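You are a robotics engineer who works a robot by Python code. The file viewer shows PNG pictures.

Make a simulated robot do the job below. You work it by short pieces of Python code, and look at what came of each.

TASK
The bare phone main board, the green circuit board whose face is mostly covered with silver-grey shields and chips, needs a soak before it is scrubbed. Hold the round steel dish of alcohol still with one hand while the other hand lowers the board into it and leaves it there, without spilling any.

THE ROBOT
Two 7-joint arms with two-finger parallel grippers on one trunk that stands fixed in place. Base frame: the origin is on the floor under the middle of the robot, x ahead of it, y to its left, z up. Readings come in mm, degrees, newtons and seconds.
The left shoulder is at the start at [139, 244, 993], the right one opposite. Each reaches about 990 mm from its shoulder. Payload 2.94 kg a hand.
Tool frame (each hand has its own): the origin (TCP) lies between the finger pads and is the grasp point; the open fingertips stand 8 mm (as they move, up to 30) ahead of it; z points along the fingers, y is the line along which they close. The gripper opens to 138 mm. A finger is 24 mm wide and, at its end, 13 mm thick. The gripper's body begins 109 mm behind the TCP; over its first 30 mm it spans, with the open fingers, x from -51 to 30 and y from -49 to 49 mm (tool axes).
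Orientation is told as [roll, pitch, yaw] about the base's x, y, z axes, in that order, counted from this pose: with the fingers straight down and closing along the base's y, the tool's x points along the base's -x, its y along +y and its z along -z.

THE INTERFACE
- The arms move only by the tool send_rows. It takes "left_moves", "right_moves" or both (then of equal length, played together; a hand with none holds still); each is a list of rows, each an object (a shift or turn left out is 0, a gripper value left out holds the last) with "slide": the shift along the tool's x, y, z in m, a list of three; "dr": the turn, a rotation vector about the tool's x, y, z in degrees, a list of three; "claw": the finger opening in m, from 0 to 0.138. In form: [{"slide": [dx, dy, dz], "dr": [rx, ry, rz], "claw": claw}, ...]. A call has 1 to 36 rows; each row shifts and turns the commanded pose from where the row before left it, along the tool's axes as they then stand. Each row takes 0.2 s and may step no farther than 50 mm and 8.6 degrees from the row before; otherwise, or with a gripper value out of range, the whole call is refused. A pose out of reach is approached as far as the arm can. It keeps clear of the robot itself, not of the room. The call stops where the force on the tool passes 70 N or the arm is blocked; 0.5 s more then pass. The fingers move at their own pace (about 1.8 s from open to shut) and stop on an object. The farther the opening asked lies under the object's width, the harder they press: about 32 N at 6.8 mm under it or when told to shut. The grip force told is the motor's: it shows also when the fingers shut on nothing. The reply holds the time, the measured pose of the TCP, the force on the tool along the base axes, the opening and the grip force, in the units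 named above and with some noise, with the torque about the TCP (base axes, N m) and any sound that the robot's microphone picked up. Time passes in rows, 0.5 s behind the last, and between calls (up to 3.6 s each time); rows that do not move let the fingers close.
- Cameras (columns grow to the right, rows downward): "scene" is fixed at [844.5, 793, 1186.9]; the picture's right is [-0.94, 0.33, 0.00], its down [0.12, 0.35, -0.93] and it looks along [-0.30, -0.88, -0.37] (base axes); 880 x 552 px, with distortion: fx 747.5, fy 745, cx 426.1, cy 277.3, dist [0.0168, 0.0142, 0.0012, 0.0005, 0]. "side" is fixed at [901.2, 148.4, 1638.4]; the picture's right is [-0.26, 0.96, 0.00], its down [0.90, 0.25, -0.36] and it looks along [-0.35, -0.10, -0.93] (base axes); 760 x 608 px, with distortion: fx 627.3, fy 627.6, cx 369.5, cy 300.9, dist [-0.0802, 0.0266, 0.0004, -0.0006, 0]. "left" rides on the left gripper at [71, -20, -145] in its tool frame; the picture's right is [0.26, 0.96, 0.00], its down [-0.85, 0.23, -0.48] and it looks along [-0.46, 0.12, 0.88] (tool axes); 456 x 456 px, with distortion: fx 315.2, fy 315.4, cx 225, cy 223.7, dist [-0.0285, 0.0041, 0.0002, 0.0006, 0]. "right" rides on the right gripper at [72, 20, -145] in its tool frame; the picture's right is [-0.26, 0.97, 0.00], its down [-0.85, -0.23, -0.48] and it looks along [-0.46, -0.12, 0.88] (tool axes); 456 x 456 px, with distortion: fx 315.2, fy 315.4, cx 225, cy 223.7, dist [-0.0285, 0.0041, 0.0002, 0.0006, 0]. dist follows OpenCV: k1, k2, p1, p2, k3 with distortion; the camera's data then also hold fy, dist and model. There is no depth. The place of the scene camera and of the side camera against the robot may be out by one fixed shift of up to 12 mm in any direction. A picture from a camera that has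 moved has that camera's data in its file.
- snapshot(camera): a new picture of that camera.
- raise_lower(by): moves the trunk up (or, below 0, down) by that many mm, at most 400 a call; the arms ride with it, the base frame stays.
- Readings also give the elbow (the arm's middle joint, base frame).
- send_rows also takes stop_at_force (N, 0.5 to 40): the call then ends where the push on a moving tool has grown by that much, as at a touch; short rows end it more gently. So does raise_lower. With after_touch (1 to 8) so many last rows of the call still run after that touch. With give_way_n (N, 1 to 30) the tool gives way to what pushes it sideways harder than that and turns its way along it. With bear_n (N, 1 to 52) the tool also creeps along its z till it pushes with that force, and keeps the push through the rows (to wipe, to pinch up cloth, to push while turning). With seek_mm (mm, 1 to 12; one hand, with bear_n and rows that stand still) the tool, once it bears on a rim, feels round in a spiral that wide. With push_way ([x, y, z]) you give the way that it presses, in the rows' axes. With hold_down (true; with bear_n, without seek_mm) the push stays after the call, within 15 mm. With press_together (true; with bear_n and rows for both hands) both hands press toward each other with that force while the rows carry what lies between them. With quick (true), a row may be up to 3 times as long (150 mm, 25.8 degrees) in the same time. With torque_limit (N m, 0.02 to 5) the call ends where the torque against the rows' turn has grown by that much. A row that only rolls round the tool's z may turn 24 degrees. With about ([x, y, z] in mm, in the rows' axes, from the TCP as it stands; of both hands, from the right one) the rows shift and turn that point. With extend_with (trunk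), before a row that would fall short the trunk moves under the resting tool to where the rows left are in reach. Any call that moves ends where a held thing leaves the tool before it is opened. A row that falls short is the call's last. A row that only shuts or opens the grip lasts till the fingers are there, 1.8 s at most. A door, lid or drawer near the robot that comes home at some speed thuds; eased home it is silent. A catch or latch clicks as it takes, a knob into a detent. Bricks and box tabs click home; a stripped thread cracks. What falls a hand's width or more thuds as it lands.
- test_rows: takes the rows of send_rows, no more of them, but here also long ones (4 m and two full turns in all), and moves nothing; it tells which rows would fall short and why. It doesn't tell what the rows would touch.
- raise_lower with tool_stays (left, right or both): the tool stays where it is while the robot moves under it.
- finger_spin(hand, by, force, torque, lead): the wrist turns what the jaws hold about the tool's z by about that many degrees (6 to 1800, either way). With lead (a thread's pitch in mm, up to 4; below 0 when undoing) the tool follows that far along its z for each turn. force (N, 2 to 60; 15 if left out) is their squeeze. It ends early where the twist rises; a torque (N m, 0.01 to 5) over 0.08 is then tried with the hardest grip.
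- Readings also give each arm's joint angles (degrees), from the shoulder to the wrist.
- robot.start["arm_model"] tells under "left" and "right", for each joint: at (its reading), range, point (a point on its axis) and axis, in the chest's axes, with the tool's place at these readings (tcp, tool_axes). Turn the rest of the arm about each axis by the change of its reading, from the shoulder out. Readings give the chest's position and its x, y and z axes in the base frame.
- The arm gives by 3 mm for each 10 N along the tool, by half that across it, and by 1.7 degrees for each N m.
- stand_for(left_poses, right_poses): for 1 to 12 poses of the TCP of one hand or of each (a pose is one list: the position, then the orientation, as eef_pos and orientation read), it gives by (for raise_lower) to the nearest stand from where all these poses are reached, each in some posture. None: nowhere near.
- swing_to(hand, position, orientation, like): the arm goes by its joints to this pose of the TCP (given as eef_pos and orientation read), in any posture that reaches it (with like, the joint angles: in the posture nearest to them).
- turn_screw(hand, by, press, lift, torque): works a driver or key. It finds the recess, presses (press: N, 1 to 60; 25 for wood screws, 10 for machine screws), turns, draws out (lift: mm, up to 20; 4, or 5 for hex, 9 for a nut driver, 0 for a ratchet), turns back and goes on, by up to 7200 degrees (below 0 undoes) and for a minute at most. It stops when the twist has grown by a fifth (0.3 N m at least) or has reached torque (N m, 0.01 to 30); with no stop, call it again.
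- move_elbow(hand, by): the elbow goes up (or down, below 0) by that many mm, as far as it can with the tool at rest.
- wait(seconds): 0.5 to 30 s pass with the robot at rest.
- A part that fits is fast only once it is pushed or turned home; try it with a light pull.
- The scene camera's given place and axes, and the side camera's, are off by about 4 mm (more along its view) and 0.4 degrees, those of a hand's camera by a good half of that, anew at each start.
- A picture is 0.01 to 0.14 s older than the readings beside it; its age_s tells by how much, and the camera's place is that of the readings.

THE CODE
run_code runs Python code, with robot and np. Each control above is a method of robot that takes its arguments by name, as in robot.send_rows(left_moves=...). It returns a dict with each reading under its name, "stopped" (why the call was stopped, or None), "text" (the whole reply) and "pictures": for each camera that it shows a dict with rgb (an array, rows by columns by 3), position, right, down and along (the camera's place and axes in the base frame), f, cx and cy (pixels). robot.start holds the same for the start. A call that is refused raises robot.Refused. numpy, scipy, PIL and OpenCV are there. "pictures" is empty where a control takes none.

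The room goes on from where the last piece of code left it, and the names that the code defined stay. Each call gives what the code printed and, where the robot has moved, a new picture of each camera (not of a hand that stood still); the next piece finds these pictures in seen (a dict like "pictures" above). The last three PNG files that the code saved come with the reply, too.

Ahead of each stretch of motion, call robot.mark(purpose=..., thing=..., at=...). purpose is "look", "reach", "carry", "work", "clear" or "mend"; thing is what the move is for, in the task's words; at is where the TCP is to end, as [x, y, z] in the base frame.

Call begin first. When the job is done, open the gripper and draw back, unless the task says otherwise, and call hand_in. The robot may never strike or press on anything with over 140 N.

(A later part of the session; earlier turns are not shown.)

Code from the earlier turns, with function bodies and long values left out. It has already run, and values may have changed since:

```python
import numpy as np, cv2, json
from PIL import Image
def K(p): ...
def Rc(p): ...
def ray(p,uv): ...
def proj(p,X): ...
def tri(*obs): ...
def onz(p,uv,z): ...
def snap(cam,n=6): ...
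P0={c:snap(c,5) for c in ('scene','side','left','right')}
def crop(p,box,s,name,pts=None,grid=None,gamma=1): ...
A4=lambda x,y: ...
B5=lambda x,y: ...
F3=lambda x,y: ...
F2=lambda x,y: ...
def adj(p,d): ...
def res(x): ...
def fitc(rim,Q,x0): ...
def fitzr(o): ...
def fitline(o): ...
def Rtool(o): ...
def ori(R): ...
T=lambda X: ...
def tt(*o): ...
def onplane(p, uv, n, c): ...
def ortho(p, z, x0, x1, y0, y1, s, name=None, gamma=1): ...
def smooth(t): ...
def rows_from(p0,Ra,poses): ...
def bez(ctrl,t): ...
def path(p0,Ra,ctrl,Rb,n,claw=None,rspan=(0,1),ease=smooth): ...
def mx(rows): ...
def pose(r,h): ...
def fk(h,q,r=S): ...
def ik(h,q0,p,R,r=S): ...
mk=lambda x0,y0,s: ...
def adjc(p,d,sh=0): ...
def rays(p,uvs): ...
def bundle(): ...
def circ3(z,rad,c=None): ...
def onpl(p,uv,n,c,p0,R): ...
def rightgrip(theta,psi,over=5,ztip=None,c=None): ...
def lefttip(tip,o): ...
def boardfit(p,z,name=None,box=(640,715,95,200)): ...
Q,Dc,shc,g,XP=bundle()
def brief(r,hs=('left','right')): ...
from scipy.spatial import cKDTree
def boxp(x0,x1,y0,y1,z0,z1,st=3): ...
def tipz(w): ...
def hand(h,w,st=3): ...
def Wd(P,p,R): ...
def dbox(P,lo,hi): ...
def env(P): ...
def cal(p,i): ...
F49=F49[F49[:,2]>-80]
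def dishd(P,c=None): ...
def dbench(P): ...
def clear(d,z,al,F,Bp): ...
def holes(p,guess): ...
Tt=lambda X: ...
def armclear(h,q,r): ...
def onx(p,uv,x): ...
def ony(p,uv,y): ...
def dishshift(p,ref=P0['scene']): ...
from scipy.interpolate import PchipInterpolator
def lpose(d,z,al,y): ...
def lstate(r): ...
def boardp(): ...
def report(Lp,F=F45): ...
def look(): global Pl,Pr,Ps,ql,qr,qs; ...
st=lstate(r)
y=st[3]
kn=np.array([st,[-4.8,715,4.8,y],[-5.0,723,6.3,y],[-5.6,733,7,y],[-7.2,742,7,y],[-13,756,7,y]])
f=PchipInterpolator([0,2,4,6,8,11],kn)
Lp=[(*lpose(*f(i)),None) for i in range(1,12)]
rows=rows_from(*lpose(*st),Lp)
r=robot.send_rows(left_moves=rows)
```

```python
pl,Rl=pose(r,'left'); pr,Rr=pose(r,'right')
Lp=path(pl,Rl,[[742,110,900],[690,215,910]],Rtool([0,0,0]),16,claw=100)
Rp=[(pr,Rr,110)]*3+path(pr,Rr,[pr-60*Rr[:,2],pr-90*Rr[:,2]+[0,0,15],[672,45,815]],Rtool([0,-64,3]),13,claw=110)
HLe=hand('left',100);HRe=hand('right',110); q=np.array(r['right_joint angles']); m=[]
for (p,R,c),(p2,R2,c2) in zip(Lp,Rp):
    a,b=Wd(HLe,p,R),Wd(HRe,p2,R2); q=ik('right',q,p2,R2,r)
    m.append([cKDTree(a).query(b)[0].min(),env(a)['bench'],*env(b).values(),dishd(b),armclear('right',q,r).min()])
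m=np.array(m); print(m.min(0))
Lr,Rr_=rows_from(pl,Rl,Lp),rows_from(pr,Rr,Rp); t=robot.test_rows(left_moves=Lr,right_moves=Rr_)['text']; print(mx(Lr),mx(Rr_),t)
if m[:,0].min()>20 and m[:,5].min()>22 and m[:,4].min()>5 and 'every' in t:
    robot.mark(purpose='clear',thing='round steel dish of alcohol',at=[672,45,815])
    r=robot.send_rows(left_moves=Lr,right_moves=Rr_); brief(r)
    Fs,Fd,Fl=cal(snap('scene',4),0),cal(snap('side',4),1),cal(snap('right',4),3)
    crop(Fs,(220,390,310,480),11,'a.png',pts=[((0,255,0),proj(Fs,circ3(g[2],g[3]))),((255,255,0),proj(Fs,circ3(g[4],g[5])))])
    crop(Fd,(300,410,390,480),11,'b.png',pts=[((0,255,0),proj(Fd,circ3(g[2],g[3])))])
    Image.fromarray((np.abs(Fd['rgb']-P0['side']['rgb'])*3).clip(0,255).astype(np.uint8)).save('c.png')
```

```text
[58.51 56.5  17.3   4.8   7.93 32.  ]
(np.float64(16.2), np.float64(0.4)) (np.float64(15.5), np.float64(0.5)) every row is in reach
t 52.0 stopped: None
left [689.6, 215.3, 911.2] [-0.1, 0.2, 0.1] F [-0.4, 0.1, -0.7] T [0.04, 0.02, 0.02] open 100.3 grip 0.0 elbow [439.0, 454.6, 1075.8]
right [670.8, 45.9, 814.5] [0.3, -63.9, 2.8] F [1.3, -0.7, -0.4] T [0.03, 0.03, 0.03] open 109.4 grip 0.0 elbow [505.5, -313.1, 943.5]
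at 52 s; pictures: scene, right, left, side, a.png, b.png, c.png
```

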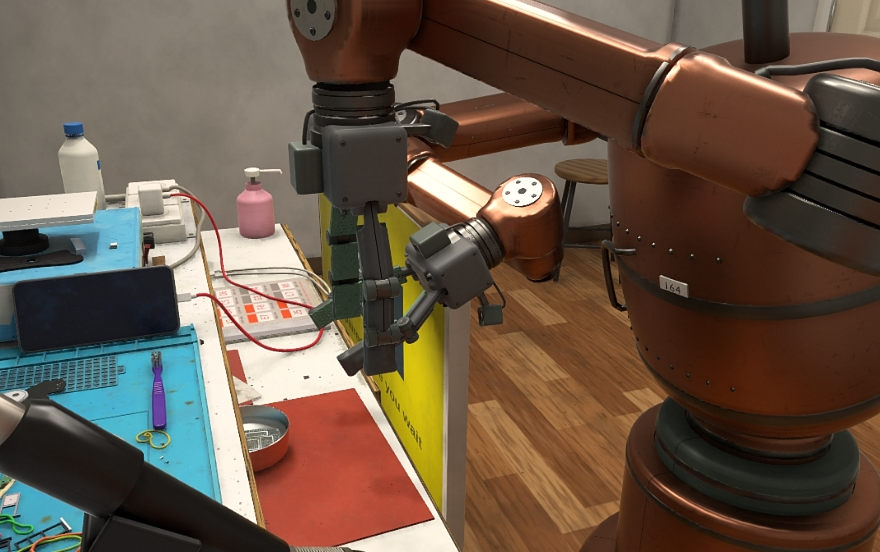

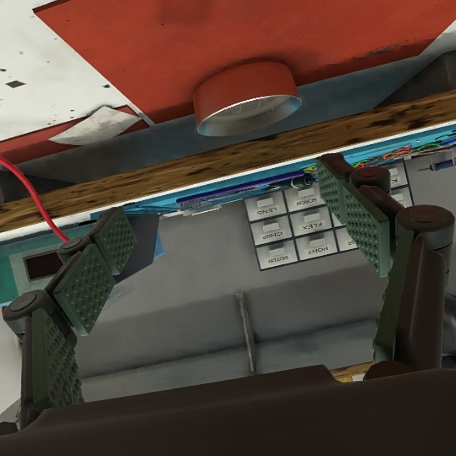

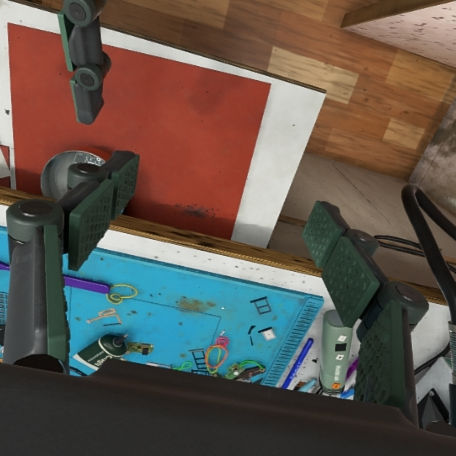

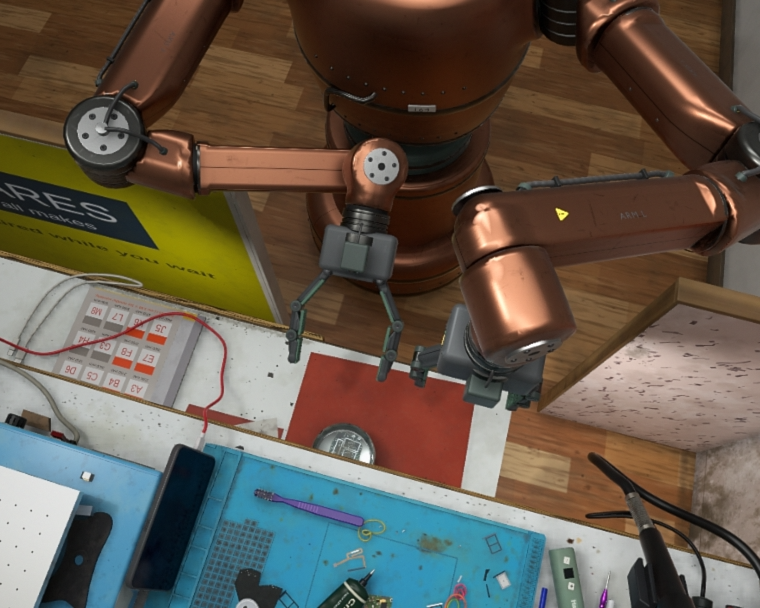

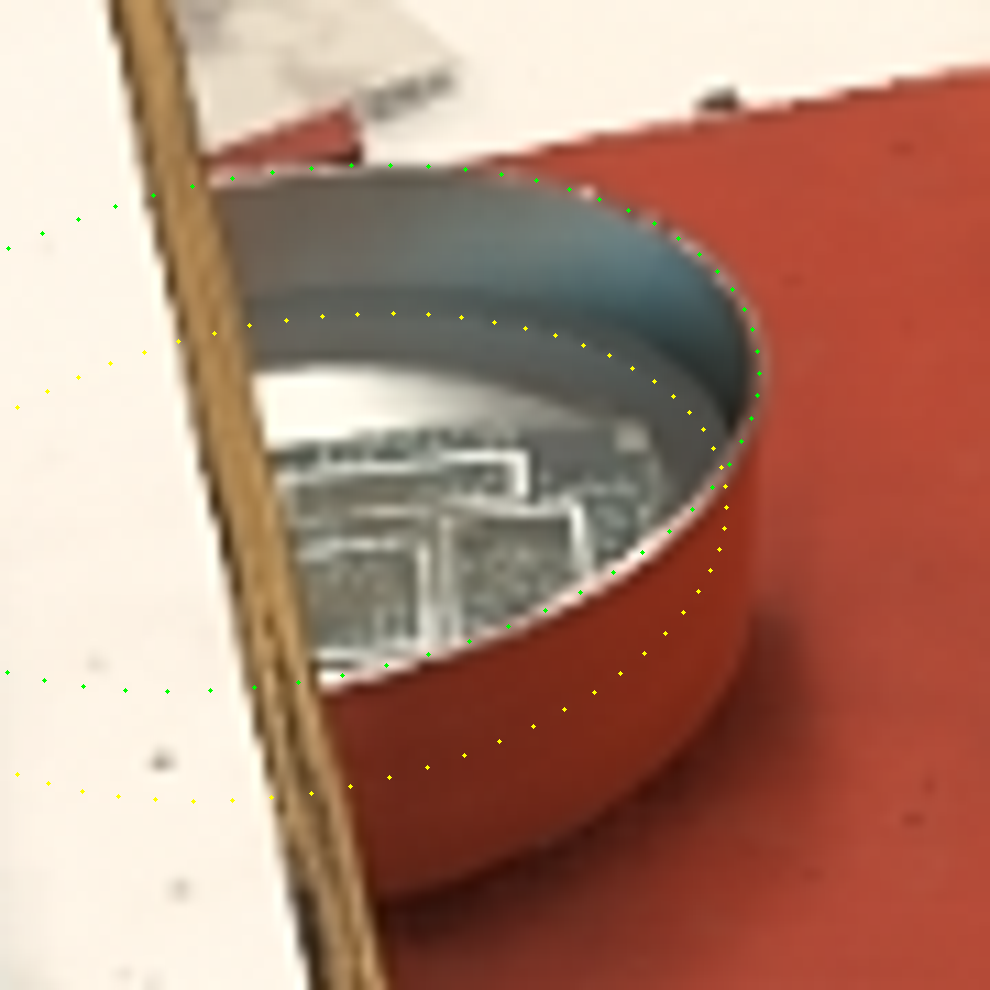

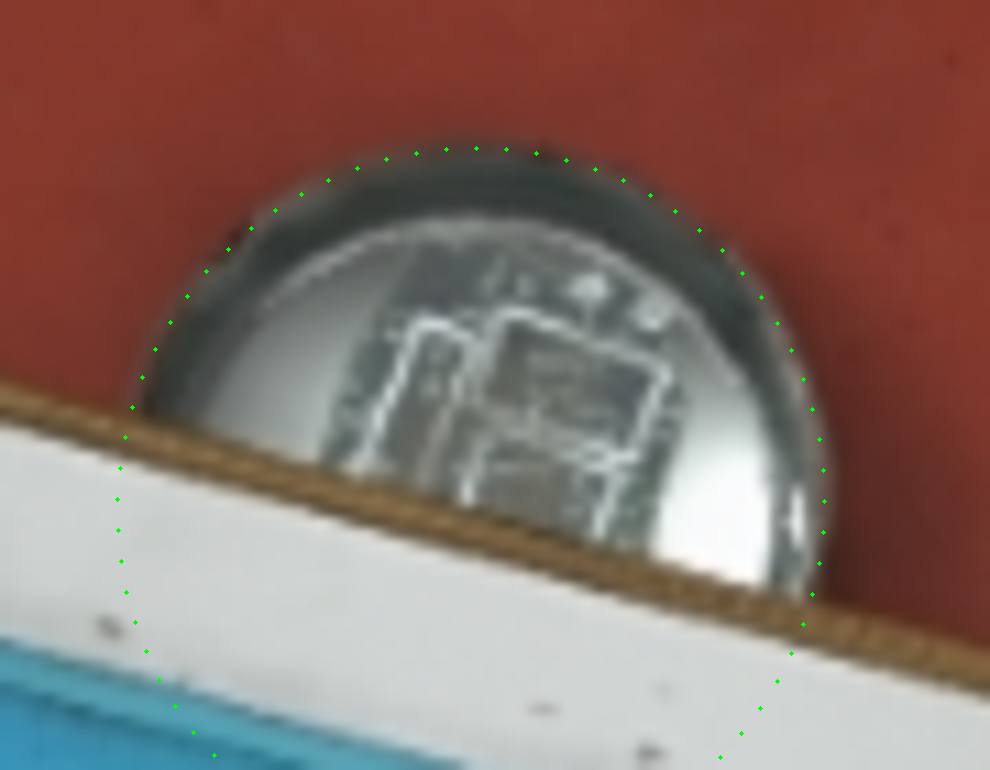

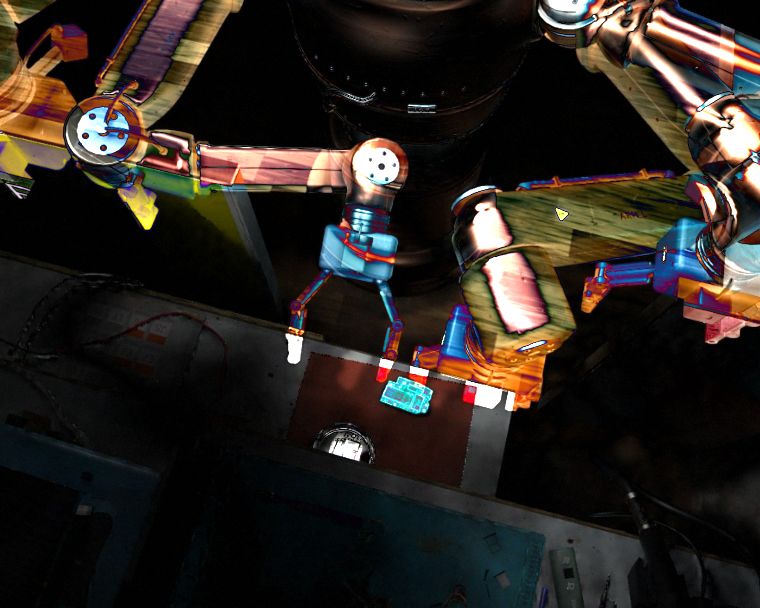

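Request:
hand_in()

```text
Handed in.
```

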